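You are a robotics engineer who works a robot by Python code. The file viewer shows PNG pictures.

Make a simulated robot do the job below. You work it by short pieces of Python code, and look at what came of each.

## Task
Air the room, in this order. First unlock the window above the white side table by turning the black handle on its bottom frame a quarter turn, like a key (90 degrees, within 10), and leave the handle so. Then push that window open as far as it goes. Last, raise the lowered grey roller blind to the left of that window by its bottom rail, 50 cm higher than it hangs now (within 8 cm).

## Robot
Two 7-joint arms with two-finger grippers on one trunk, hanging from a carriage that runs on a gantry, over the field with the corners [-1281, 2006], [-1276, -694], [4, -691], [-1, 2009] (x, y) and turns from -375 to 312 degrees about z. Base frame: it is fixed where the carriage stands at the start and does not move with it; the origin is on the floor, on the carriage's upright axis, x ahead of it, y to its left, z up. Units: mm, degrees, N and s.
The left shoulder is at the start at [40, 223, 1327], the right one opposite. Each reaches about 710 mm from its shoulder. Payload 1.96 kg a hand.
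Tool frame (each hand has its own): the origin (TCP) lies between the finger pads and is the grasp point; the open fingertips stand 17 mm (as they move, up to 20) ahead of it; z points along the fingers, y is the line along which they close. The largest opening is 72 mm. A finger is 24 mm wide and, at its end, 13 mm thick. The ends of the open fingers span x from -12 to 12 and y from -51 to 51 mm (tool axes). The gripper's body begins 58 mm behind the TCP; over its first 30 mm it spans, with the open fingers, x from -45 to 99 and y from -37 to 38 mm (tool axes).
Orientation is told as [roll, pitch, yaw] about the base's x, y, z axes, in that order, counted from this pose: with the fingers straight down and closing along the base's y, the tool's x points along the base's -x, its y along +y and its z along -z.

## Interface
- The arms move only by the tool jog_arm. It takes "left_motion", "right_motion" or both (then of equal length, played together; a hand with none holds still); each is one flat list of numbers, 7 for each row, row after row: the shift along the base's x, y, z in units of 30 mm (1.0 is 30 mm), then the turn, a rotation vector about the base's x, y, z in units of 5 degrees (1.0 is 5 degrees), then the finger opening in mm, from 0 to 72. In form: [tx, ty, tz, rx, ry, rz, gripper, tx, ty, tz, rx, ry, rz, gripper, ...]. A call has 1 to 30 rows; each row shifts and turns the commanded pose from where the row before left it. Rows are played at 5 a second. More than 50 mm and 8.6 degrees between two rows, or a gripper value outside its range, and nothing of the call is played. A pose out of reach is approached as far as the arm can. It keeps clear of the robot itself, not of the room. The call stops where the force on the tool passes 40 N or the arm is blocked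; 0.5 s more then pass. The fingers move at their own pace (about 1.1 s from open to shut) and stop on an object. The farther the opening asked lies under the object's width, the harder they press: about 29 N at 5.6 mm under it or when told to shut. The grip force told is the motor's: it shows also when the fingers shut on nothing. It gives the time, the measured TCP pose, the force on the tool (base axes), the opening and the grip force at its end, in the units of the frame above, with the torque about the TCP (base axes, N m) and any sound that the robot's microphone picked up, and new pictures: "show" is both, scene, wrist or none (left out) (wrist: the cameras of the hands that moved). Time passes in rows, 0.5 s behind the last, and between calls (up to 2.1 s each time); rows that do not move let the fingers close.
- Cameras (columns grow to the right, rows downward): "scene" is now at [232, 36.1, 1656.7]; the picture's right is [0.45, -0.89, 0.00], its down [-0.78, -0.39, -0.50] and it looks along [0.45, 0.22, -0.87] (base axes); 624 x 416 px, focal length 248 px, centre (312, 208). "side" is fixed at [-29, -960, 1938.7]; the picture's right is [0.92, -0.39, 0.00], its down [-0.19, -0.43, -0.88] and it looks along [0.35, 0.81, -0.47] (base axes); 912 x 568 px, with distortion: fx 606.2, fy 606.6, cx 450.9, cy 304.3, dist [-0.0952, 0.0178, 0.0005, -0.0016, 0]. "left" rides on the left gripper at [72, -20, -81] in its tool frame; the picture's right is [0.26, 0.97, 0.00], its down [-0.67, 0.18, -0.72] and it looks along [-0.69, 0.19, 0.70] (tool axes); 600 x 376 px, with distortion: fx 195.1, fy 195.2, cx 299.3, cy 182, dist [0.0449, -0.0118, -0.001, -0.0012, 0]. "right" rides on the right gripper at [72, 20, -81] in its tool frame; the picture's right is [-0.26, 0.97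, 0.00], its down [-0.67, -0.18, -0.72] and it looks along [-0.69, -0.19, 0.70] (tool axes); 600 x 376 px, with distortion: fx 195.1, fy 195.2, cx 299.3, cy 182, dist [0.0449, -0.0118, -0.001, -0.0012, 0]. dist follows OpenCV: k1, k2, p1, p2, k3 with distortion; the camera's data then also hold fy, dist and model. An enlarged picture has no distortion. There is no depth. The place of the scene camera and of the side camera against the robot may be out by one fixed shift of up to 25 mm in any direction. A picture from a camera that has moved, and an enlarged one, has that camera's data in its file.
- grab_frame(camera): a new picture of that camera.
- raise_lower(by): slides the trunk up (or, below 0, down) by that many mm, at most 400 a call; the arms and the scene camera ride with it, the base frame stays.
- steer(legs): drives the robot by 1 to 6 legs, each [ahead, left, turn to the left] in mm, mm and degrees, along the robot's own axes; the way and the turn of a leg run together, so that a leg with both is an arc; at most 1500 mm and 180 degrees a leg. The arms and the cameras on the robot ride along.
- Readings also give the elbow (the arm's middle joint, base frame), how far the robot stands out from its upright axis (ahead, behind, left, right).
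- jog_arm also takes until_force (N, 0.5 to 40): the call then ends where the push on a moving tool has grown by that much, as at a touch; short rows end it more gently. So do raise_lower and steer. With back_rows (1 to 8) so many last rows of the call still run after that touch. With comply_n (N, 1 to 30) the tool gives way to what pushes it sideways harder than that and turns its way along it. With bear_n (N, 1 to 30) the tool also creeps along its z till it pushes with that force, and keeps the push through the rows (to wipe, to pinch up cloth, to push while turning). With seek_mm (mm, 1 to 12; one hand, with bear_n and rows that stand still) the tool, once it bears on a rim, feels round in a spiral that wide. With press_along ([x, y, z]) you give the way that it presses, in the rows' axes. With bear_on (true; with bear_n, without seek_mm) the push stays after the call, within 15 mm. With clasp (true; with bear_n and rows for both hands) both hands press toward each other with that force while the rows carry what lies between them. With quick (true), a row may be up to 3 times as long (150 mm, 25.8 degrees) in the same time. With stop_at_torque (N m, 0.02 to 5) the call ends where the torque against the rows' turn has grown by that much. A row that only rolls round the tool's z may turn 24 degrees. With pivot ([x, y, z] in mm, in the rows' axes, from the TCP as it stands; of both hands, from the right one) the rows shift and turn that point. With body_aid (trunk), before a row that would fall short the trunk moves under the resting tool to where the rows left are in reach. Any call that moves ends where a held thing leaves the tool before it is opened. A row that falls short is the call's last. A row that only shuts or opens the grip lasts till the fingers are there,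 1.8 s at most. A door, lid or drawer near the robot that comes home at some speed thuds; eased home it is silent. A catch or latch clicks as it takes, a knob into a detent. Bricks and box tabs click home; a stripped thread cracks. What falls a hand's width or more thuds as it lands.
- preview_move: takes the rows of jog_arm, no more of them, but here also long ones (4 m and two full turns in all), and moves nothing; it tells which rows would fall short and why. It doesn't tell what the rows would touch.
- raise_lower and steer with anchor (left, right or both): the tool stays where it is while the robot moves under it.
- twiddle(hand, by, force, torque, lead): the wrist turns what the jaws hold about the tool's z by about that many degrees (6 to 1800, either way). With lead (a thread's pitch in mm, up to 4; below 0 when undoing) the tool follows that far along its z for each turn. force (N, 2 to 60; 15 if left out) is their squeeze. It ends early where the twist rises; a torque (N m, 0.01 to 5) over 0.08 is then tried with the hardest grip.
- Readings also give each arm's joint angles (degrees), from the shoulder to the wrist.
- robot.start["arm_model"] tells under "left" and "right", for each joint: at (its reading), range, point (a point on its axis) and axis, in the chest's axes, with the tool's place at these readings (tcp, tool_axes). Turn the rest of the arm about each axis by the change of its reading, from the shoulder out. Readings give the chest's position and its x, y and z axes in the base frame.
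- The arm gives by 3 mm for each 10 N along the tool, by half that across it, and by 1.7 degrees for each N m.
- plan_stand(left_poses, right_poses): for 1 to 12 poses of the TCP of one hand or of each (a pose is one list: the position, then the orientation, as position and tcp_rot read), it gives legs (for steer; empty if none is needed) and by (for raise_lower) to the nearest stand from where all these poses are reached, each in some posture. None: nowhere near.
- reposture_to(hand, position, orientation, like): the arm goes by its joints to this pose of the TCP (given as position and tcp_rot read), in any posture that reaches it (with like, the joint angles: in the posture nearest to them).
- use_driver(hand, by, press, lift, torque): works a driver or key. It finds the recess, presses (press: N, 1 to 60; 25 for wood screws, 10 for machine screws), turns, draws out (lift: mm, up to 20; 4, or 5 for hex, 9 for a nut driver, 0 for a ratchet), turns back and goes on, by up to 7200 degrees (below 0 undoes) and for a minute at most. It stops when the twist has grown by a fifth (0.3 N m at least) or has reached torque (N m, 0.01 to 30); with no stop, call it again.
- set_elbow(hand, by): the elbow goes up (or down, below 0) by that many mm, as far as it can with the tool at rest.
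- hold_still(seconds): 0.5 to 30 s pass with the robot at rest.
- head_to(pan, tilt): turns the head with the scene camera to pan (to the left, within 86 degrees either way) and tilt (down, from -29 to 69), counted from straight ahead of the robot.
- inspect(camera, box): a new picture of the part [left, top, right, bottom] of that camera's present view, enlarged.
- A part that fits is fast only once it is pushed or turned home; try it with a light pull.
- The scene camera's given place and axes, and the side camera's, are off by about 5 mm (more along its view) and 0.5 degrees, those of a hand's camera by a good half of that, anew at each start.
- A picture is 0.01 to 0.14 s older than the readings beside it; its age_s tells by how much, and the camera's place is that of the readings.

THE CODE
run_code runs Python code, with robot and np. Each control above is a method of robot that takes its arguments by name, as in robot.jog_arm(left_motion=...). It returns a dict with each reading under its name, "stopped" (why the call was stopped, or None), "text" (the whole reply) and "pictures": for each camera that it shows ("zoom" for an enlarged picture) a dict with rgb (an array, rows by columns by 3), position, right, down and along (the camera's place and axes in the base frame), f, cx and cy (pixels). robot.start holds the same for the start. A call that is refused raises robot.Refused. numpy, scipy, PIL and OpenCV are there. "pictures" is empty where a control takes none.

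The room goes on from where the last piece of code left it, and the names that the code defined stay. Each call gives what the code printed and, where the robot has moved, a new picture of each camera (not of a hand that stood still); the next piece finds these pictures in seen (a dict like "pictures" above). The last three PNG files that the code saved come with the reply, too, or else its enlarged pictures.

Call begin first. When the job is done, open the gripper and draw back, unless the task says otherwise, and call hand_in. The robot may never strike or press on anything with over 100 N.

Request:
begin()

```text
The code runs in /workdir/runs/start0.
time: 0.0
left_position: [395.8, 154.4, 1000.0]
left_tcp_rot: [0.0, 0.0, 0.0]
left_force: [-0.8, -0.6, 0.0]
left_moment: [0.0, 0.03, 0.03]
left_opening: 71.9
left_grasp_force: 0.1
left_joint angles: [115.8, -0.8, 15.8, 97.2, 14.7, -18.9, 2.9]
left_elbow: [287.6, 210.3, 1415.9]
right_position: [397.0, -242.6, 999.6]
right_tcp_rot: [0.1, 0.0, 0.0]
right_force: [0.1, 0.2, 0.4]
right_moment: [-0.01, -0.02, 0.0]
right_opening: 72.0
right_grasp_force: 0.0
right_joint angles: [117.7, 4.1, 0.0, 99.0, 2.0, -18.6, -4.3]
right_elbow: [282.3, -240.2, 1422.2]
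trunk travel left (down, up): [-650.0, 190.0]
robot x, y, heading: [-0.7, 1.9, 0.0]
stands out: [442.0, 94.0, 275.0, 294.0]
chest position: [1.1, -0.2, 1326.8]
chest axes: [[1.0, 0.0, 0.0], [0.0, 1.0, 0.0], [0.0, 0.0, 1.0]]
head pan, tilt: [26.5, 60.1]
at 0 s; pictures: scene, right, left, side
```

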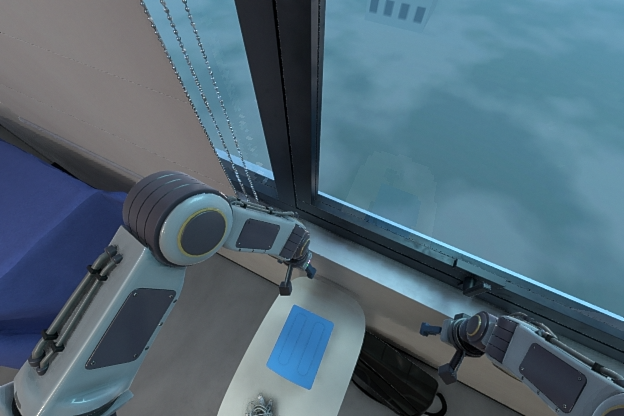

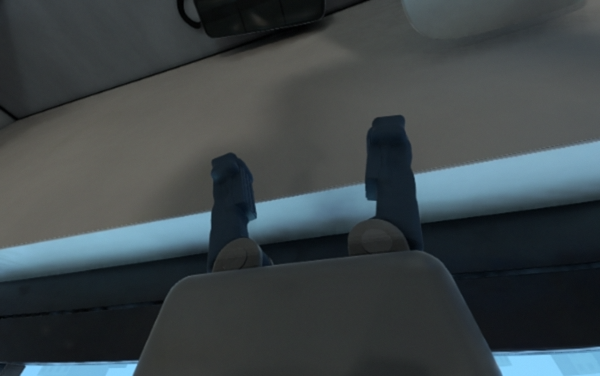

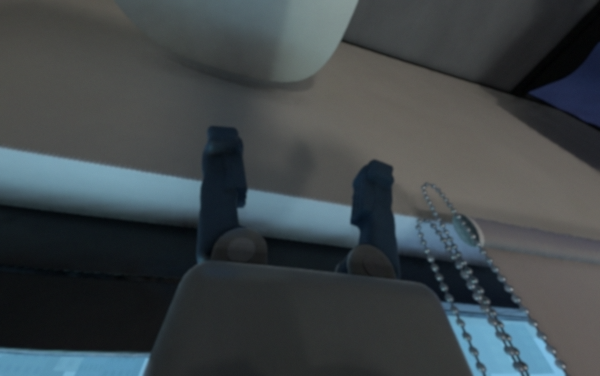

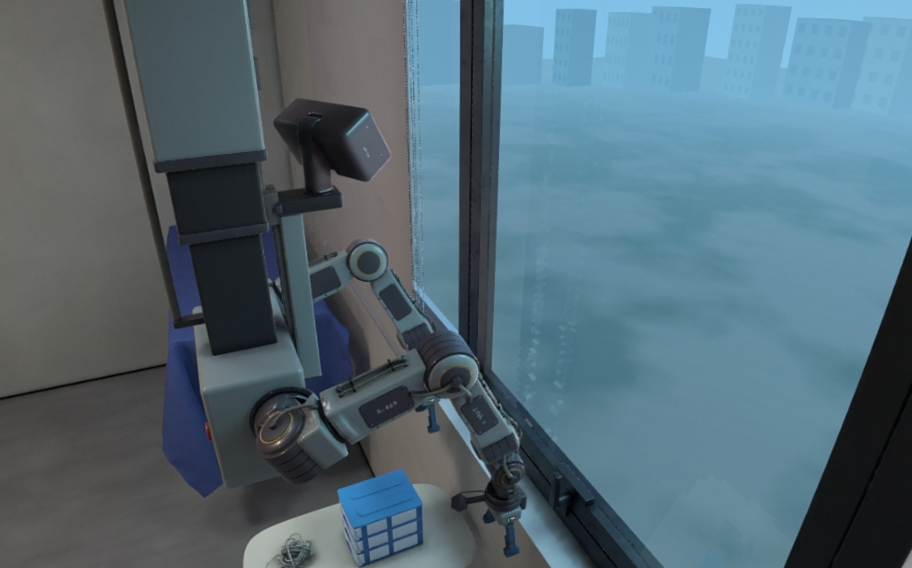

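```python
import numpy as np, json
print(robot.start.keys())
for k,v in robot.start['pictures'].items():
    print(k,{a:b for a,b in v.items() if a!='rgb'})
print(robot.start['arm_model'])
r=robot.inspect(camera='scene',box=[430,240,530,310])
print({a:b for a,b in r['pictures']['zoom'].items() if a!='rgb'})
r2=robot.inspect(camera='side',box=[510,440,630,540])
print({a:b for a,b in r2['pictures']['zoom'].items() if a!='rgb'})
```

```text
dict_keys(['stopped', 'text', 'time', 'left_position', 'left_tcp_rot', 'left_force', 'left_moment', 'left_opening', 'left_grasp_force', 'left_joint angles', 'left_elbow', 'right_position', 'right_tcp_rot', 'right_force', 'right_moment', 'right_opening', 'right_grasp_force', 'right_joint angles', 'right_elbow', 'trunk travel left (down, up)', 'robot x, y, heading', 'stands out', 'chest position', 'chest axes', 'head pan, tilt', 'pictures', 'arm_model'])
scene {'position': array([ 232. ,   36.1, 1656.7]), 'right': array([ 0.4466, -0.8947,  0.    ]), 'down': array([-0.7757, -0.3872, -0.4985]), 'along': array([ 0.446 ,  0.2226, -0.8669]), 'f': 247.9, 'cx': 312.0, 'cy': 208.0, 'age_s': 0.098}
right {'position': array([ 325.2, -224.7, 1080.2]), 'right': array([ 2.607e-01,  9.655e-01, -4.000e-04]), 'down': array([ 0.6743, -0.1817,  0.7157]), 'along': array([ 0.6909, -0.1869, -0.6984]), 'f': 195.1, 'cx': 299.3, 'cy': 182.0, 'fy': 195.2, 'dist': array([ 0.0449, -0.0118, -0.001 , -0.0012,  0.    ]), 'model': 'radial', 'age_s': 0.075}
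left {'position': array([ 323.7,  134.5, 1079.3]), 'right': array([-2.621e-01,  9.651e-01, -9.000e-04]), 'down': array([0.674 , 0.1837, 0.7155]), 'along': array([ 0.6907,  0.1869, -0.6986]), 'f': 195.1, 'cx': 299.3, 'cy': 182.0, 'fy': 195.2, 'dist': array([ 0.0449, -0.0118, -0.001 , -0.0012,  0.    ]), 'model': 'radial', 'age_s': 0.095}
side {'position': array([ -29. , -960. , 1938.7]), 'right': array([ 0.9188, -0.3947,  0.    ]), 'down': array([-0.1852, -0.4311, -0.8831]), 'along': array([ 0.3486,  0.8114, -0.4692]), 'f': 606.2, 'cx': 450.9, 'cy': 304.3, 'fy': 606.6, 'dist': array([-0.0952,  0.0178,  0.0005, -0.0016,  0.    ]), 'model': 'radial', 'age_s': 0.065}
{'left': {'at': [115.83, -0.82, 15.82, 97.2, 14.65, -18.87, 2.92], 'range': [[-66.0, 170.0], [-23.0, 147.0], [-147.0, 147.0], [2.0, 144.0], [-84.0, 84.0], [-115.0, 115.0], [-172.0, 172.0]], 'point': [[40.0, 157.9, 0.0], [40.0, 222.7, 0.0], [110.4, 221.6, 34.1], [286.1, 211.4, 89.5], [373.4, 155.2, -88.3], [395.9, 154.1, -154.0], [395.9, 154.1, -209.0]], 'axis': [[0.0, -1.0, 0.0], [-0.4358, 0.0, 0.9001], [-0.9, 0.0143, -0.4357], [0.1312, 0.962, -0.2394], [0.945, -0.0483, 0.3236], [-0.0511, -0.9987, 0.0001], [-0.0001, 0.0001, 1.0]], 'slides': [False, False, False, False, False, False, False], 'tcp': [395.9, 154.1, -327.0], 'tool_axes': [[-1.0, 0.0001, -0.0001], [0.0001, 1.0, -0.0001], [0.0001, -0.0001, -1.0]]}, 'right': {'at': [117.66, 4.1, 0.03, 98.96, 2.04, -18.63, -4.27], 'range': [[-66.0, 170.0], [-23.0, 147.0], [-147.0, 147.0], [2.0, 144.0], [-84.0, 84.0], [-115.0, 115.0], [-172.0, 172.0]], 'point': [[40.0, -157.9, 0.0], [40.0, -222.7, 0.0], [109.1, -228.3, 36.2], [283.1, -241.3, 96.1], [374.8, -240.9, -88.2], [396.9, -242.5, -154.0], [396.9, -242.5, -209.0]], 'axis': [[0.0, -1.0, 0.0], [0.4643, 0.0, -0.8857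], [0.8834, -0.0716, 0.4631], [0.0631, 0.9974, 0.0338], [-0.945, 0.0706, -0.3194], [-0.0745, -0.9972, 0.0], [0.0, 0.0, -1.0]], 'slides': [False, False, False, False, False, False, False], 'tcp': [396.9, -242.5, -327.0], 'tool_axes': [[-1.0, 0.0, 0.0], [0.0, 1.0, 0.0], [0.0, 0.0, -1.0]]}}
{'position': array([ 232. ,   36.1, 1656.7]), 'right': array([ 0.4466, -0.8947,  0.    ]), 'down': array([-0.7757, -0.3872, -0.4985]), 'along': array([ 0.446 ,  0.2226, -0.8669]), 'f': 1473.5, 'cx': -686.4, 'cy': -190.2, 'age_s': 0.098}
{'position': array([ -29. , -960. , 1938.7]), 'right': array([ 0.9188, -0.3947,  0.    ]), 'down': array([-0.1852, -0.4311, -0.8831]), 'along': array([ 0.3486,  0.8114, -0.4692]), 'f': 3308.3, 'cx': -207.4, 'cy': -744.4, 'age_s': 0.065}
at 0 s; pictures: 002_zoom.png, 003_zoom.png
```

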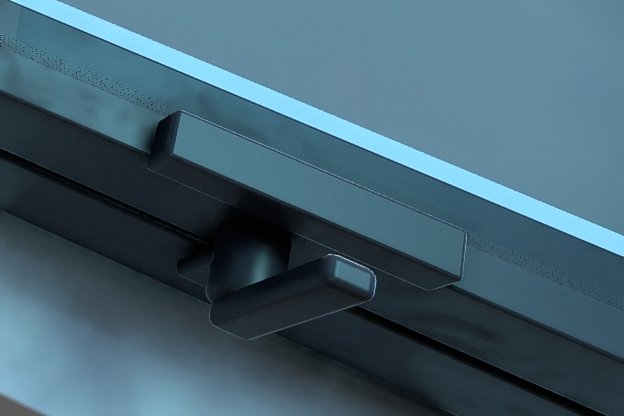

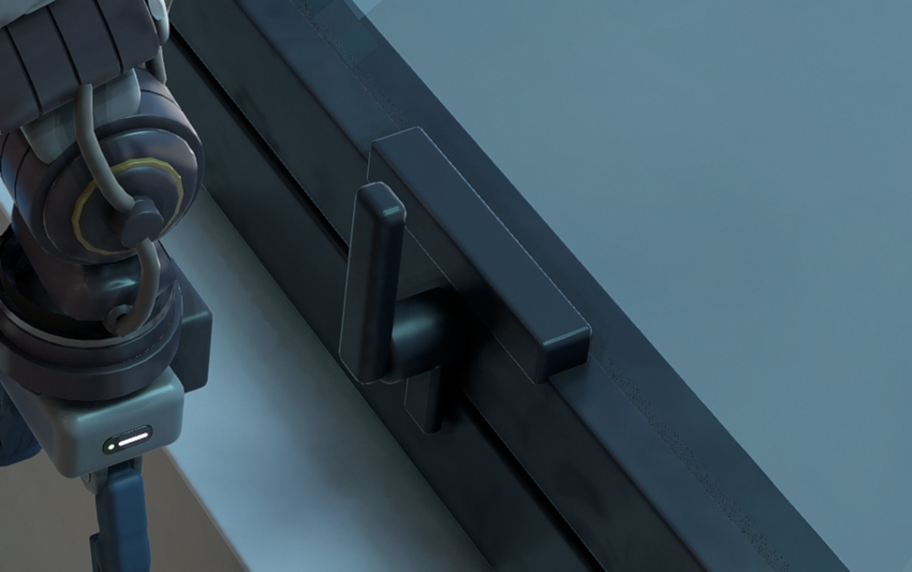

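```python
import cv2
from scipy.spatial.transform import Rotation as Rot
from PIL import Image
np.set_printoptions(precision=1,suppress=True,linewidth=150)
def ray(p,u,v):
    fx=p['f'];fy=p.get('fy',fx)
    if 'dist' in p and p['dist'] is not None:
        K=np.array([[fx,0,p['cx']],[0,fy,p['cy']],[0,0,1.]])
        xy=cv2.undistortPointsIter(np.array([[[u,v]]],float),K,np.array(p['dist'],float),None,None,(3,100,1e-9))[0,0]
    else: xy=np.array([(u-p['cx'])/fx,(v-p['cy'])/fy])
    d=xy[0]*np.array(p['right'])+xy[1]*np.array(p['down'])+np.array(p['along'])
    return np.array(p['position'],float),d/np.linalg.norm(d)
def proj(p,X):
    d=np.array(X,float)-p['position']
    c=np.array([d@p['right'],d@p['down'],d@p['along']])
    fx=p['f'];fy=p.get('fy',fx)
    K=np.array([[fx,0,p['cx']],[0,fy,p['cy']],[0,0,1.]])
    return cv2.projectPoints(c[None],np.zeros(3),np.zeros(3),K,np.array(p.get('dist',np.zeros(5)),float))[0][0,0]
def tri(*rs):
    A=np.zeros((3,3));b=np.zeros(3)
    for o,d in rs:
        M=np.eye(3)-np.outer(d,d);A+=M;b+=M@o
    X=np.linalg.solve(A,b)
    return X,np.array([np.linalg.norm(np.cross(X-o,d)) for o,d in rs])
def hit(r,ax,val):
    o,d=r;return o+d*(val-o[ax])/d[ax]
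zs=r['pictures']['zoom'];zd=r2['pictures']['zoom']
for n,a,b in [('lever top',(350,270),(381,197)),('plate L top back',(180,111),(418,127)),('plate R top back',(467,232),(590,328)),('plate R top front',(463,277),(544,344)),('lever bottom near right',(247,339),(362,383))]:
    print(n,tri(ray(zs,*a),ray(zd,*b)))
h=robot.head_to(pan=0,tilt=20)
Image.fromarray(h['pictures']['scene']['rgb']).save('a.png')
h2=robot.head_to(pan=60,tilt=10)
Image.fromarray(h2['pictures']['scene']['rgb']).save('b.png')
h3=robot.head_to(pan=65,tilt=45)
```

```text
lever top (array([ 505.3, -245.6, 1108.1]), array([4.1, 4.1]))
plate L top back (array([ 557.6, -192.3, 1075.8]), array([3.7, 3.7]))
plate R top back (array([ 557.4, -300.8, 1076.5]), array([3.6, 3.6]))
plate R top front (array([ 538.3, -301. , 1076.8]), array([3.5, 3.5]))
lever bottom near right (array([ 499.4, -253.6, 1027.6]), array([3.2, 3.2]))
at 5 s; pictures: scene, side, a.png, b.png
```

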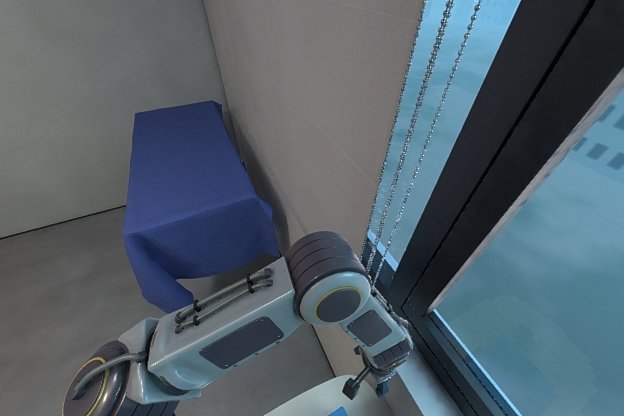

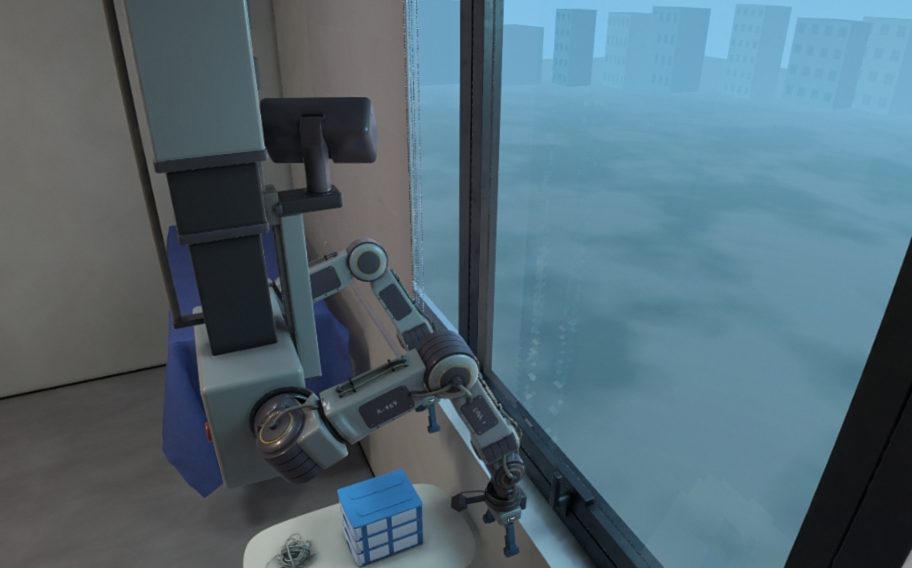

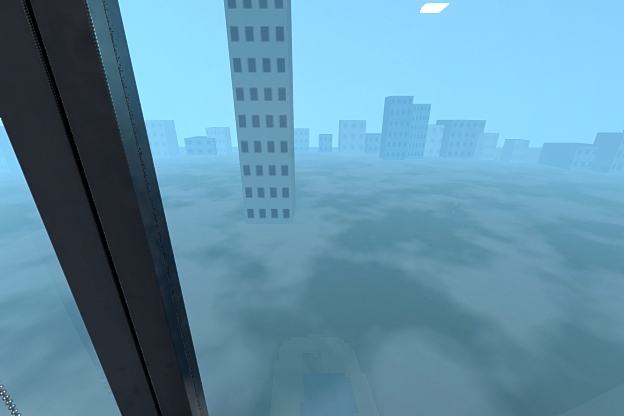

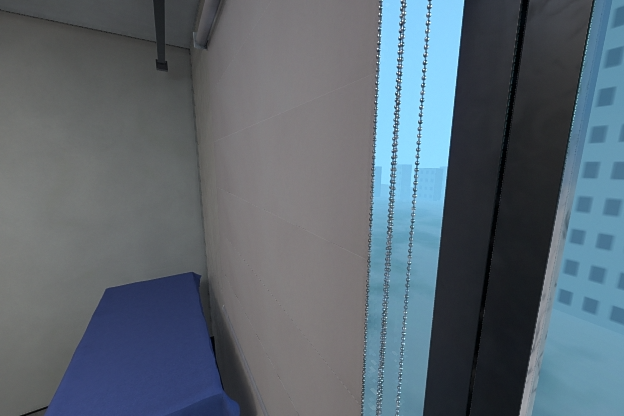

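```python
def plane(p,a,b):
    o,d1=ray(p,*a);_,d2=ray(p,*b);n=np.cross(d1,d2);n/=np.linalg.norm(n);return n,n@o
def line2(P,Q,y):
    d=np.cross(P[0],Q[0]);d/=np.linalg.norm(d)
    X=np.linalg.solve(np.array([P[0],Q[0],[0,1,0]]),[P[1],Q[1],y]);return X,np.round(d,3).tolist()
S0=robot.start['pictures']
print('sill front',line2(plane(S0['scene'],(330,262),(440,312)),plane(zd,(165,445),(245,570)),-247))
print('sill back',line2(plane(zs,(0,212),(450,413)),plane(zd,(207,195),(490,568)),-247))
print('gap',line2(plane(zs,(0,155),(560,413)),plane(zd,(175,32),(600,568)),-247))
print('sash top',line2(plane(zs,(0,90),(624,392)),plane(zd,(230,5),(708,568)),-247))
for pan,tilt,n in [(-50,55,'a'),(-40,-25,'b')]:
    h=robot.head_to(pan=pan,tilt=tilt)
    Image.fromarray(h['pictures']['scene']['rgb']).save(n+'.png')
h=robot.head_to(pan=-38,tilt=56)
H1=h['pictures']['scene']
u,v=proj(H1,[520,-247,1050]);print(u,v)
z=robot.inspect(camera='scene',box=[int(u-52),int(v-35),int(u+52),int(v+35)])
Z1=z['pictures']['zoom']
Image.fromarray(Z1['rgb']).save('c.png')
```

```text
sill front (array([ 481.3, -247. ,  892.7]), [0.103, -0.96, -0.262])
sill back (array([ 567.9, -247. ,  895.2]), [-0.008, -1.0, 0.023])
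gap (array([ 556. , -247. ,  978.2]), [-0.114, -0.975, 0.193])
sash top (array([ 558. , -247. , 1026.4]), [-0.319, -0.801, 0.507])
302.6229173233814 226.47804599423517
at 11 s; pictures: scene, side, a.png, b.png, c.png
```

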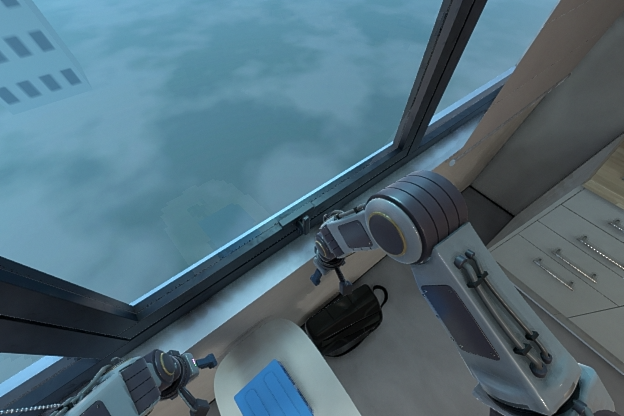

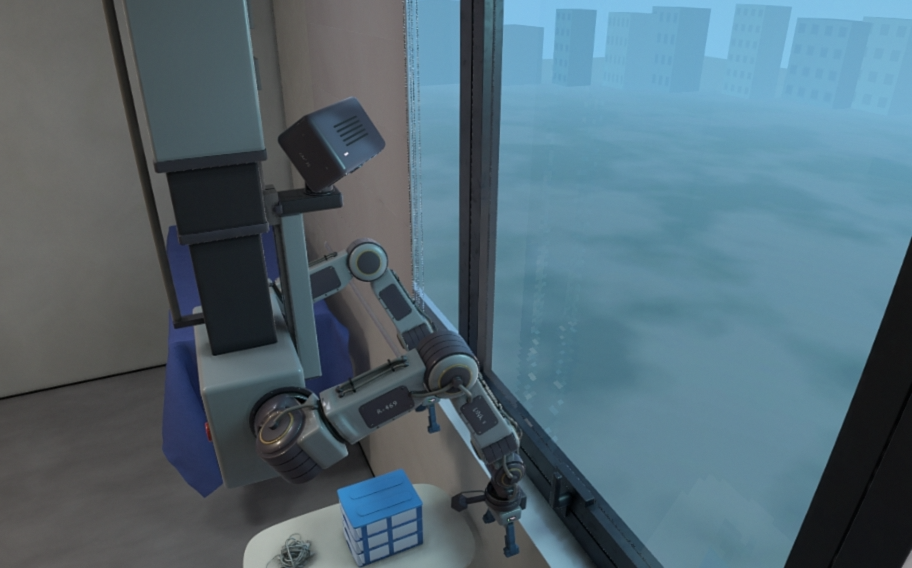

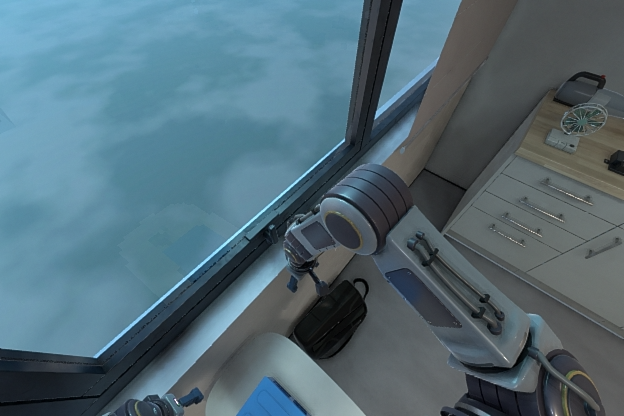

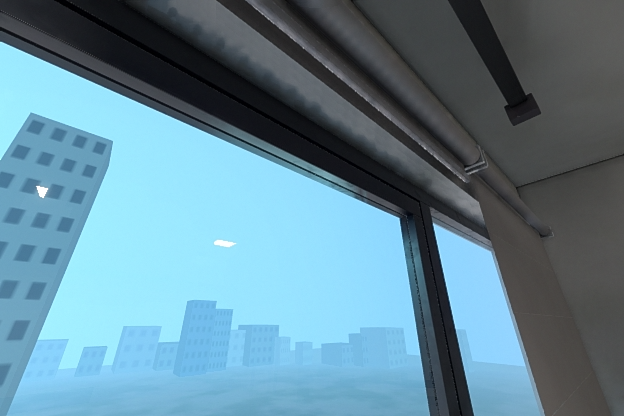

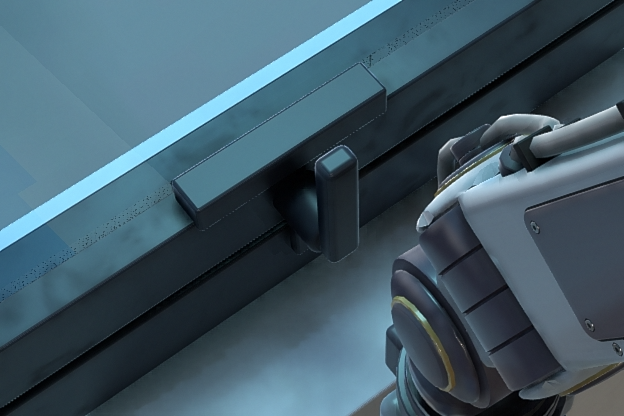

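```python
for n,a,b in [('box',(295,305),(337,489)),('box',(334,322),(403,469)),('box',(311,390),(421,500)),('box',(267,367),(353,527)),
              ('box2',(295,305),(403,469)),('box2',(334,322),(421,500)),('box2',(311,390),(353,527)),('box2',(267,367),(337,489))]:
    print(n,tri(ray(S0['scene'],*a),ray(S0['side'],*b)))
print('sill edge by wrist cams')
Pl=plane(S0['left'],(20,152),(400,213));Pr=plane(S0['right'],(20,245),(590,142));Ps=plane(S0['scene'],(330,262),(440,312));Pd=plane(zd,(165,445),(245,570))
print(line2(Pr,Ps,-247),line2(Pl,Ps,-247),line2(Pr,Pd,-247))
R0=np.array([[-1,0,0],[0,1,0],[0,0,-1.]])
def Rof(rpy): return Rot.from_euler('xyz',rpy,degrees=True).as_matrix()@R0
def rpyof(R): return Rot.from_matrix(R@R0.T).as_euler('xyz',degrees=True)
last=h
def pose(hand,r=None):
    r=r or last
    return np.array(r[hand+'_position'],float),Rof(r[hand+'_tcp_rot'])
def rows_to(hand,p=None,R=None,g=72,step=25,astep=6,n=None,frm=None):
    p0,Rc=frm if frm is not None else pose(hand)
    dp=np.zeros(3) if p is None else np.array(p,float)-p0
    rv=np.zeros(3) if R is None else np.degrees(Rot.from_matrix(R@Rc.T).as_rotvec())
    if n is None: n=int(max(1,np.ceil(np.linalg.norm(dp)/step),np.ceil(np.linalg.norm(rv)/astep)))
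    return [float(x) for x in (list(dp/n/30)+list(rv/n/5)+[g])]*n
def rep(r,hands=('left','right')):
    print('t',r.get('time'),'stopped:',r['stopped'])
    for hd in hands:
        print(hd,'p',r[hd+'_position'],'rot',r[hd+'_tcp_rot'],'F',r[hd+'_force'],'M',r[hd+'_moment'],'open',r[hd+'_opening'],'gf',r[hd+'_grasp_force'])
        print('    j',r[hd+'_joint angles'],'elbow',r[hd+'_elbow'])
    print('   chest',r['chest position'],'base',r['robot x, y, heading'])
    known=('time','left_','right_','trunk','robot x','stands','chest','head pan')
    for l in r['text'].split('\n'):
        if not l.startswith(known): print('   >>',l)
def jog(hand,rows,**kw):
    global last
    last=robot.jog_arm(**{hand+'_motion':rows},**kw);rep(last,(hand,));return last
def go(hand,p=None,R=None,g=72,step=25,astep=6,n=None,**kw):
    return jog(hand,rows_to(hand,p,R,g,step,astep,n),**kw)
Rfw=Rof([0,-90,0]);print(Rfw)
rows=rows_to('right',[410,-247,1075],Rfw)
print(robot.preview_move(right_motion=rows)['text'])
print(robot.preview_move(right_motion=rows+rows_to('right',[505,-247,1075],Rfw,frm=(np.array([410,-247,1075.]),Rfw),n=2)+[0,0,0,9,0,0,72]*2)['text'])
print(robot.preview_move(right_motion=rows+rows_to('right',[505,-247,1075],Rfw,frm=(np.array([410,-247,1075.]),Rfw),n=2)+[0,0,0,-9,0,0,72]*2)['text'])
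```

```text
box (array([228.8, 139.4, 861. ]), array([86.7, 86.7]))
box (array([293.5,  18. , 978.8]), array([18.4, 18.4]))
box (array([225.1, -25.2, 950.5]), array([70.5, 70.5]))
box (array([148.2, 135.9, 726.9]), array([21.1, 21.1]))
box2 (array([313.3, 135.4, 864.5]), array([2.2, 2.2]))
box2 (array([318.6,  12.4, 872.4]), array([5.7, 5.7]))
box2 (array([148.2,  -0.1, 866.6]), array([3.6, 3.6]))
box2 (array([142. , 127.5, 868.5]), array([2., 2.]))
sill edge by wrist cams
(array([ 459.7, -247. ,  960.6]), [0.026, -1.0, -0.017]) (array([ 456.1, -247. ,  971.8]), [0.02, -1.0, 0.001]) (array([ 441.6, -247. ,  976.7]), [-0.042, -0.998, 0.043])
[[-0.  0.  1.]
 [ 0.  1.  0.]
 [-1.  0. -0.]]
every row is in reach
every row is in reach
every row is in reach
at 11 s; pictures: scene, side
```

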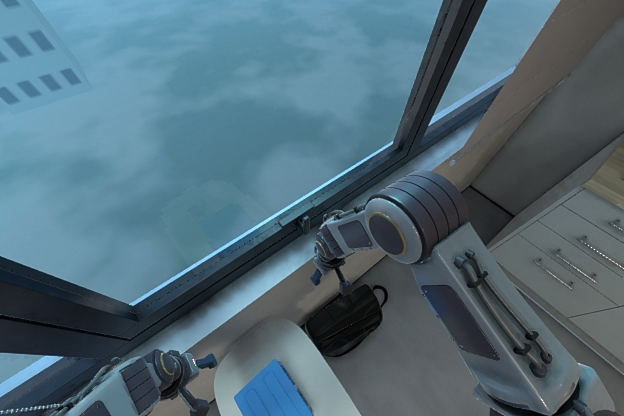

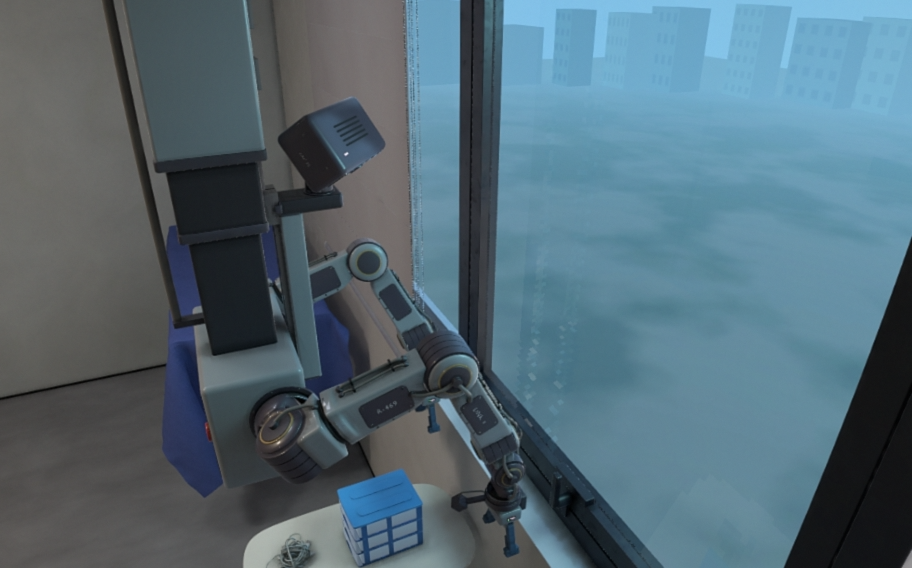

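```python
r=go('right',[410,-247,1075],Rfw,show='both')
W1=r['pictures']['right']
```

```text
t 14.5 stopped: None
right p [410.4, -248.3, 1075.4] rot [11.2, -89.8, -11.1] F [-1.1, -0.2, -0.1] M [0.02, -0.02, 0.02] open 72.0 gf 0.0
    j [95.7, -14.6, -22.1, 118.7, -32.9, 110.7, -7.2] elbow [296.4, -168.2, 1324.4]
   chest [0.4, -0.2, 1321.2] base [-0.7, 1.9, 0.0]
   >> right joints allow a turn about the tool's z of: [130.0, -180.0]
at 14 s; pictures: scene, right, side
```

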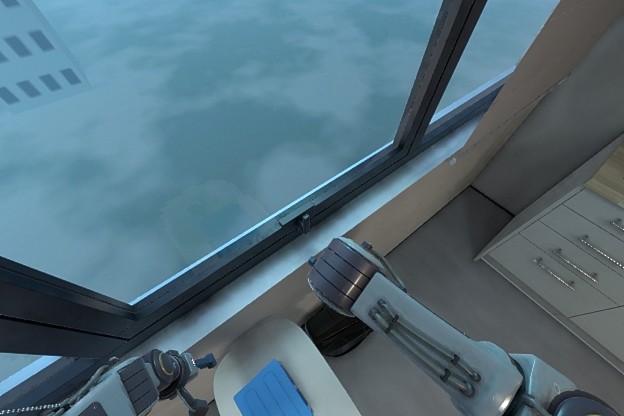

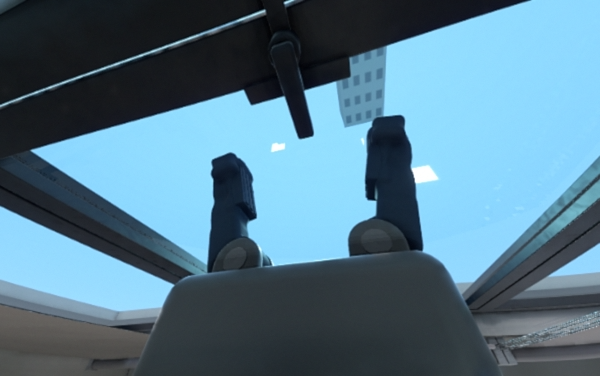

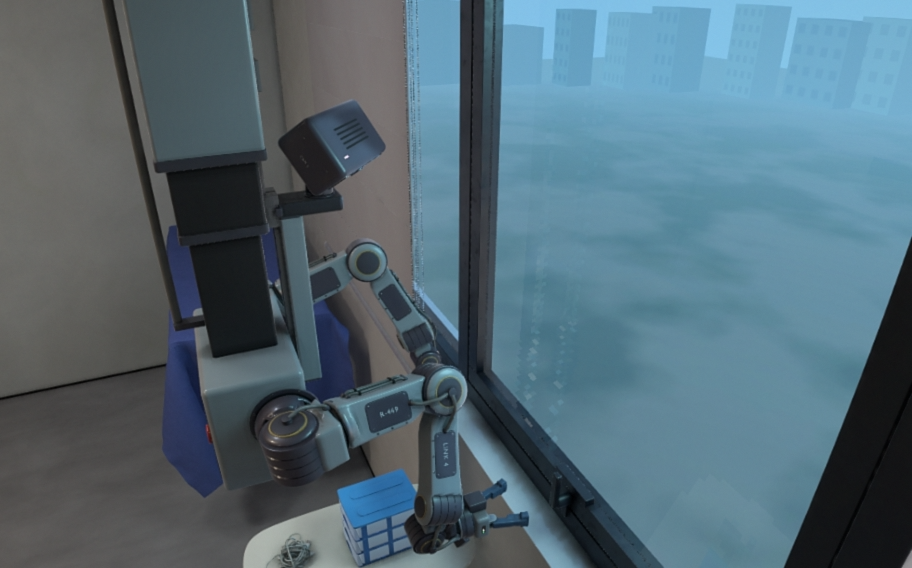

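```python
def zoomat(cam,X,half,pic=None):
    pic=pic or robot.grab_frame(camera=cam)['pictures'][cam]
    H,W=pic['rgb'].shape[:2]
    u,v=proj(pic,X);hw=half;hh=half*H/W
    u=min(max(u,hw),W-hw);v=min(max(v,hh),H-hh)
    return robot.inspect(camera=cam,box=[int(u-hw),int(v-hh),int(u+hw),int(v+hh)])['pictures']['zoom']
def save(p,n,gam=0.6,scale=1):
    im=(255*(p['rgb']/255.)**gam).astype(np.uint8)
    im=Image.fromarray(im)
    if scale!=1: im=im.resize((int(im.width*scale),int(im.height*scale)),Image.BICUBIC)
    im.save(n+'.png')
go('right',[410,-247,1125],Rfw)
A=zoomat('right',[510,-247,1060],110);save(A,'a')
go('right',[430,-337,1125],Rfw)
B=zoomat('right',[510,-247,1060],110);save(B,'b')
go('right',[430,-137,1125],Rfw)
C=zoomat('right',[510,-247,1060],110);save(C,'c')
```

```text
t 15.4 stopped: None
right p [409.0, -248.5, 1124.3] rot [2.8, -89.8, -2.7] F [-0.3, -0.6, -0.5] M [0.03, -0.02, 0.0] open 72.0 gf 0.1
    j [107.0, -15.2, -19.7, 128.0, -25.6, 108.2, -0.9] elbow [288.1, -163.5, 1374.4]
   chest [-0.6, 0.8, 1326.6] base [-0.7, 1.9, 0.0]
   >> right joints allow a turn about the tool's z of: [130.0, -180.0]
t 16.9 stopped: None
right p [429.9, -336.0, 1124.8] rot [-131.5, -89.6, 131.4] F [-0.2, 0.7, -0.2] M [-0.02, 0.01, -0.03] open 72.0 gf 0.0
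    j [99.3, -11.0, -34.7, 118.4, -15.0, 105.1, 21.1] elbow [298.5, -191.7, 1350.5]
   chest [0.1, 0.3, 1331.3] base [-0.7, 1.9, 0.0]
   >> right joints allow a turn about the tool's z of: [130.0, -220.0]
t 19.1 stopped: None
right p [429.6, -135.5, 1124.2] rot [132.1, -89.7, -132.3] F [-0.4, -0.3, -0.7] M [0.01, -0.02, 0.02] open 72.0 gf 0.0
    j [107.2, -1.5, 12.6, 120.4, -20.7, 105.0, -31.5] elbow [294.5, -209.9, 1383.4]
   chest [0.1, 0.3, 1331.3] base [-0.7, 1.9, 0.0]
   >> right joints allow a turn about the tool's z of: [170.0, -160.0]
at 19 s; pictures: scene, right, side, a.png, b.png, c.png
```

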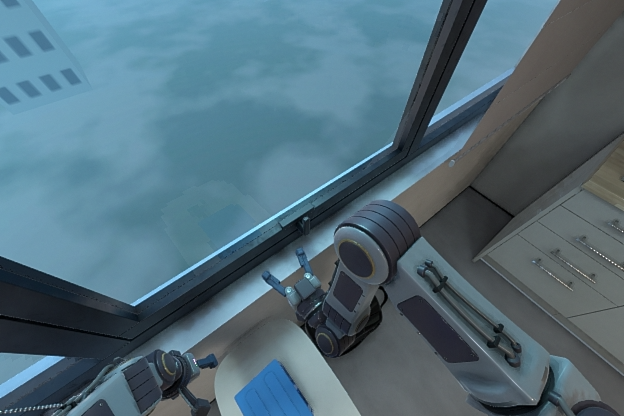

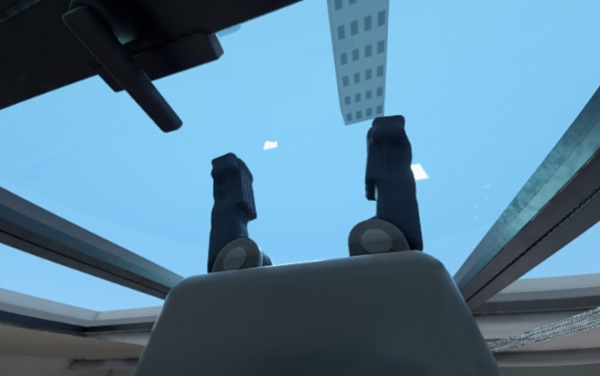

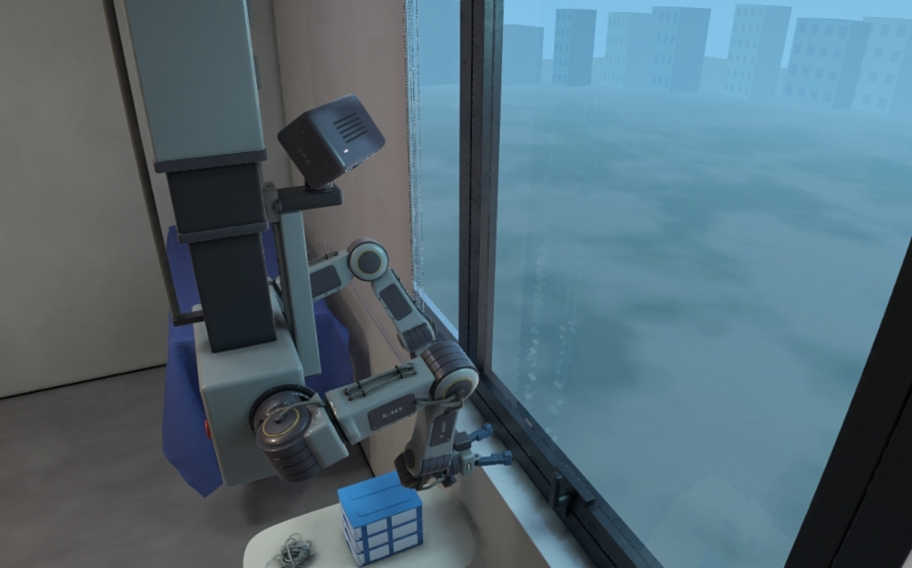

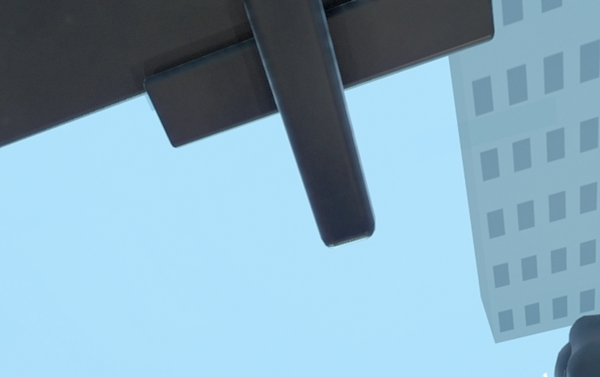

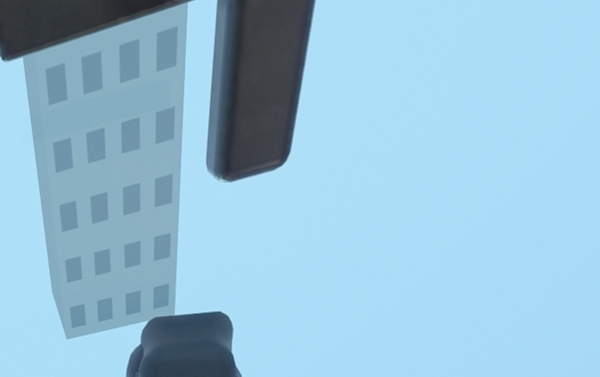

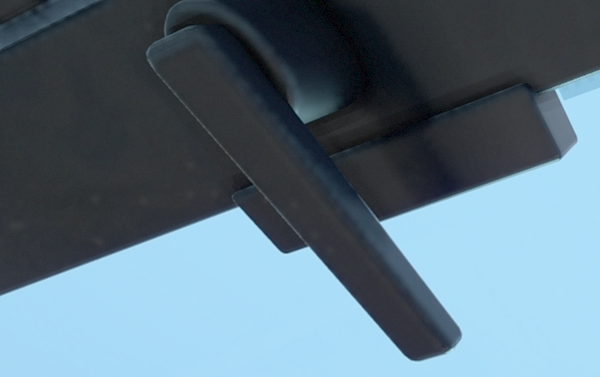

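```python
print('tip',tri(ray(A,349,242),ray(B,258,174),ray(C,430,356)))
print('plate right top',tri(ray(A,176,148),ray(C,286,253)))
print('plate left top',tri(ray(A,493,38),ray(C,560,159)))
print('plate right bot',tri(ray(A,145,79),ray(C,233,196)))
go('right',[420,-157,1075],Rfw)
D=zoomat('right',[510,-247,1060],130);save(D,'a',0.5,1.5)
go('right',[410,-247,1070],Rfw)
E=zoomat('right',[510,-247,1060],130);save(E,'b',0.5,1.5)
go('right',[420,-307,1070],Rfw)
F=zoomat('right',[510,-247,1060],130);save(F,'c',0.5,1.5)
```

```text
tip (array([ 503. , -250.1, 1113.5]), array([0.6, 0.6, 0.4]))
plate right top (array([ 543.3, -304.1, 1082.6]), array([0.1, 0.1]))
plate left top (array([ 542.3, -196.6, 1081.9]), array([0.2, 0.2]))
plate right bot (array([ 542.6, -303.8, 1063.3]), array([0.3, 0.3]))
t 20.4 stopped: None
right p [420.6, -157.6, 1076.3] rot [43.6, -89.6, -43.7] F [-0.1, 0.0, 0.0] M [0.0, -0.01, 0.01] open 72.0 gf 0.0
    j [98.1, -4.9, 5.7, 114.3, -19.2, 107.3, -23.1] elbow [300.4, -200.3, 1341.3]
   chest [0.1, 0.3, 1331.3] base [-0.7, 1.9, 0.0]
   >> right joints allow a turn about the tool's z of: [160.0, -170.0]
t 21.8 stopped: None
right p [410.5, -246.8, 1071.1] rot [-99.9, -89.8, 100.2] F [0.2, 0.5, -0.6] M [0.0, -0.02, -0.03] open 72.0 gf 0.1
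    j [95.6, -7.6, -13.6, 116.2, -17.2, 109.9, -2.1] elbow [300.8, -196.2, 1330.0]
   chest [0.1, 0.3, 1331.3] base [-0.7, 1.9, 0.0]
   >> right joints allow a turn about the tool's z of: [130.0, -180.0]
t 23.0 stopped: None
right p [419.9, -306.4, 1067.7] rot [-138.8, -89.7, 138.7] F [0.0, 0.4, -0.5] M [0.01, 0.01, -0.02] open 72.0 gf 0.1
    j [92.2, -6.3, -25.0, 111.8, -16.2, 108.0, 9.7] elbow [298.5, -204.7, 1316.6]
   chest [0.1, 0.3, 1331.3] base [-0.7, 1.9, 0.0]
   >> right joints allow a turn about the tool's z of: [130.0, -200.0]
at 23 s; pictures: scene, right, side, a.png, b.png, c.png
```

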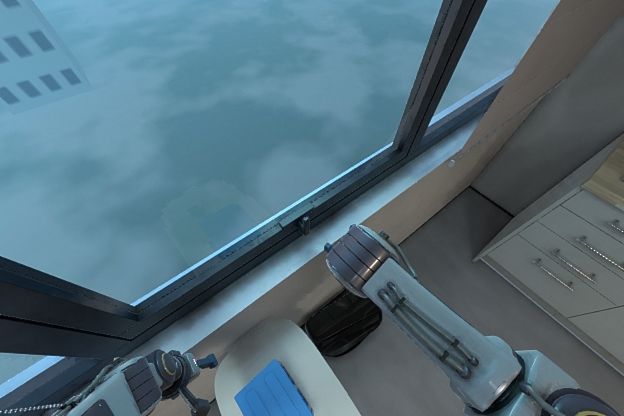

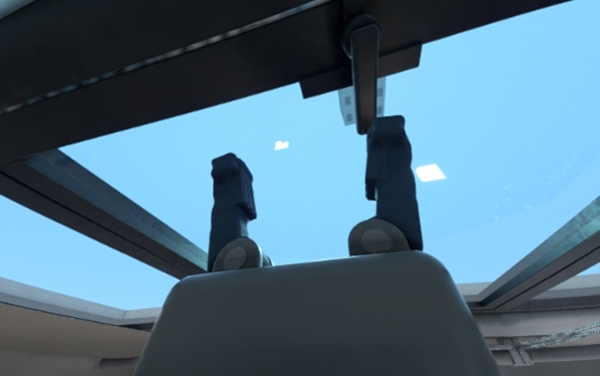

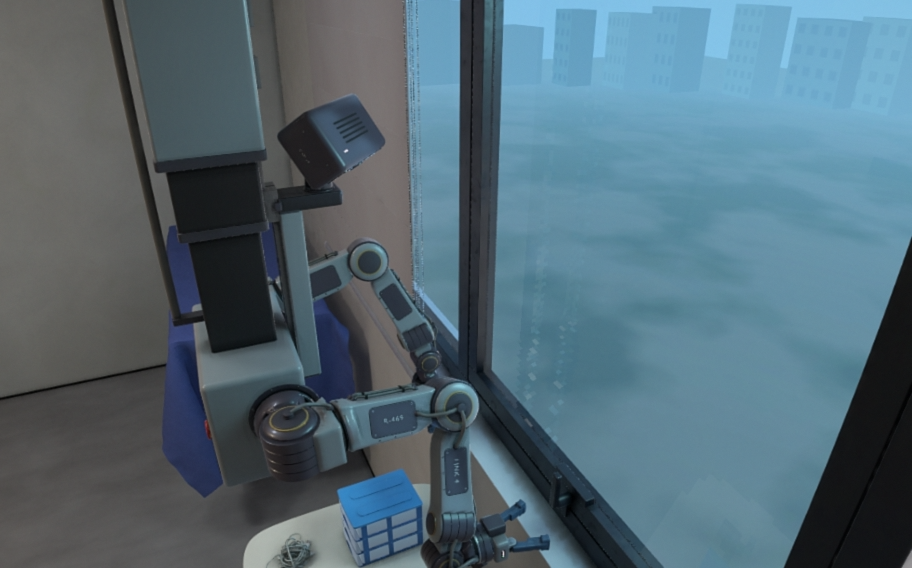

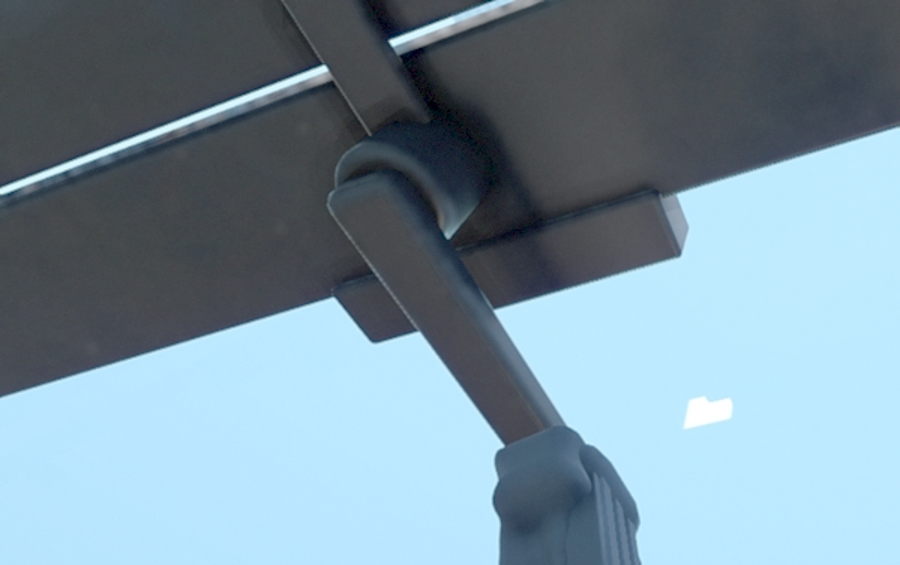

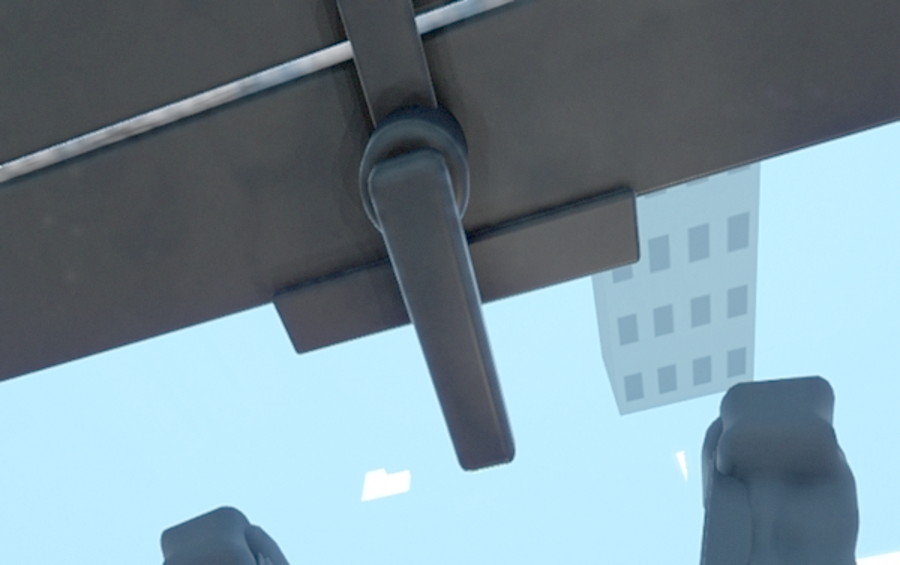

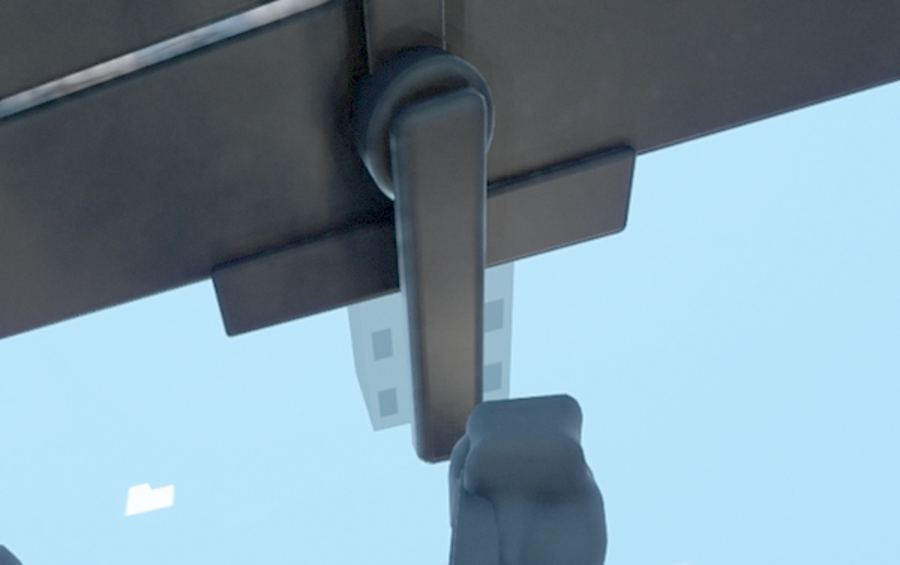

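```python
s=1/1.5
def rs(p,u,v): return ray(p,u*s,v*s)
print('lever bottom front',tri(rs(D,355,184),rs(E,407,160),rs(F,437,104)))
print('tip',tri(rs(E,488,467),ray(A,349,242),ray(B,258,174)))
print('plate',tri(rs(D,373,343),rs(E,299,353),rs(F,228,336)),tri(rs(D,681,256),rs(E,638,262),rs(F,626,230)))
for xx in (517,520,523):
    print(xx,[hit(rs(E,*uv),0,xx) for uv in [(360,180),(469,180),(415,118),(382,230),(461,216)]])
    print(xx,[hit(rs(F,*uv),0,xx) for uv in [(364,140),(493,118),(435,53),(392,197)]])
for p,uvs in [(D,[(0,205),(550,3)]),(E,[(0,183),(510,3)]),(F,[(0,118),(330,3)])]:
    print('sash lower edge',[hit(rs(p,*uv),0,562) for uv in uvs])
print('lever width',[hit(rs(E,*uv),0,506) for uv in [(369,185),(449,170),(458,460),(514,452)]])
```

```text
lever bottom front (array([ 509.1, -250.4, 1033.7]), array([0.6, 1.4, 0.9]))
tip (array([ 503.3, -250.2, 1113. ]), array([0.9, 0.9, 0.4]))
plate (array([ 546.2, -305.2, 1083.1]), array([0.7, 1.1, 0.4])) (array([ 545.1, -195.9, 1082.6]), array([0.4, 0.8, 0.4]))
517 [array([ 517. , -262.3, 1035.3]), array([ 517. , -237.4, 1041.9]), array([ 517. , -246. , 1027.1]), array([ 517. , -260.9, 1046.8]), array([ 517. , -241.2, 1048.9])]
517 [array([ 517. , -264.6, 1038.2]), array([ 517. , -238.2, 1041.4]), array([ 517. , -249.5, 1027.5]), array([ 517. , -259.7, 1050.6])]
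520 [array([ 520. , -262.8, 1035.9]), array([ 520. , -237.5, 1042.6]), array([ 520. , -246.3, 1027.6]), array([ 520. , -261.5, 1047.6]), array([ 520. , -241.4, 1049.7])]
520 [array([ 520. , -264.2, 1038.9]), array([ 520. , -237.3, 1042.1]), array([ 520. , -248.9, 1028. ]), array([ 520. , -259.2, 1051.5])]
523 [array([ 523. , -263.4, 1036.5]), array([ 523. , -237.7, 1043.4]), array([ 523. , -246.6, 1028. ]), array([ 523. , -262. , 1048.4]), array([ 523. , -241.7, 1050.5])]
523 [array([ 523. , -263.9, 1039.6]), array([ 523. , -236.5, 1042.9]), array([ 523. , -248.2, 1028.5]), array([ 523. , -258.8, 1052.4])]
sash lower edge [array([ 562. , -396.4, 1019.3]), array([ 562. , -207.7, 1019.2])]
sash lower edge [array([ 562. , -373.1, 1017.9]), array([ 562. , -219.9, 1017.4])]
sash lower edge [array([ 562. , -350.7, 1019. ]), array([ 562. , -263.9, 1019.1])]
lever width [array([ 506. , -258.6, 1034.5]), array([ 506. , -240.5, 1036.3]), array([ 506. , -258.5, 1109.1]), array([ 506. , -241.7, 1110.7])]
at 23 s; pictures: none, as the robot has not moved
```

```python
go('right',[450,-250.2,1082],Rfw,g=50)
r=go('right',[510,-250.2,1082],Rfw,g=50,step=10,until_force=6)
Z=zoomat('side',[510,-247,1060],70);save(Z,'a',0.7)
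```

```text
t 24.1 stopped: None
right p [448.8, -249.2, 1083.3] rot [37.8, -89.8, -37.9] F [-0.8, 0.2, -0.2] M [-0.01, 0.01, -0.01] open 49.9 gf 0.0
    j [100.2, -5.6, -12.9, 112.0, -16.7, 101.1, -2.6] elbow [299.8, -203.2, 1351.4]
   chest [0.1, 0.3, 1331.3] base [-0.7, 1.9, 0.0]
   >> right joints allow a turn about the tool's z of: [200.0, -220.0]
t 27.0 stopped: None
right p [508.6, -250.8, 1082.2] rot [40.9, -89.9, -40.9] F [0.5, 0.8, 0.0] M [0.0, 0.01, -0.01] open 49.9 gf 0.2
    j [100.2, -1.4, -10.2, 98.7, -15.6, 88.2, -5.2] elbow [301.1, -221.7, 1353.4]
   chest [0.2, 0.3, 1331.3] base [-0.7, 1.9, 0.0]
   >> right joints allow a turn about the tool's z of: [240.0, -250.0]
at 27 s; pictures: scene, right, side, a.png
```

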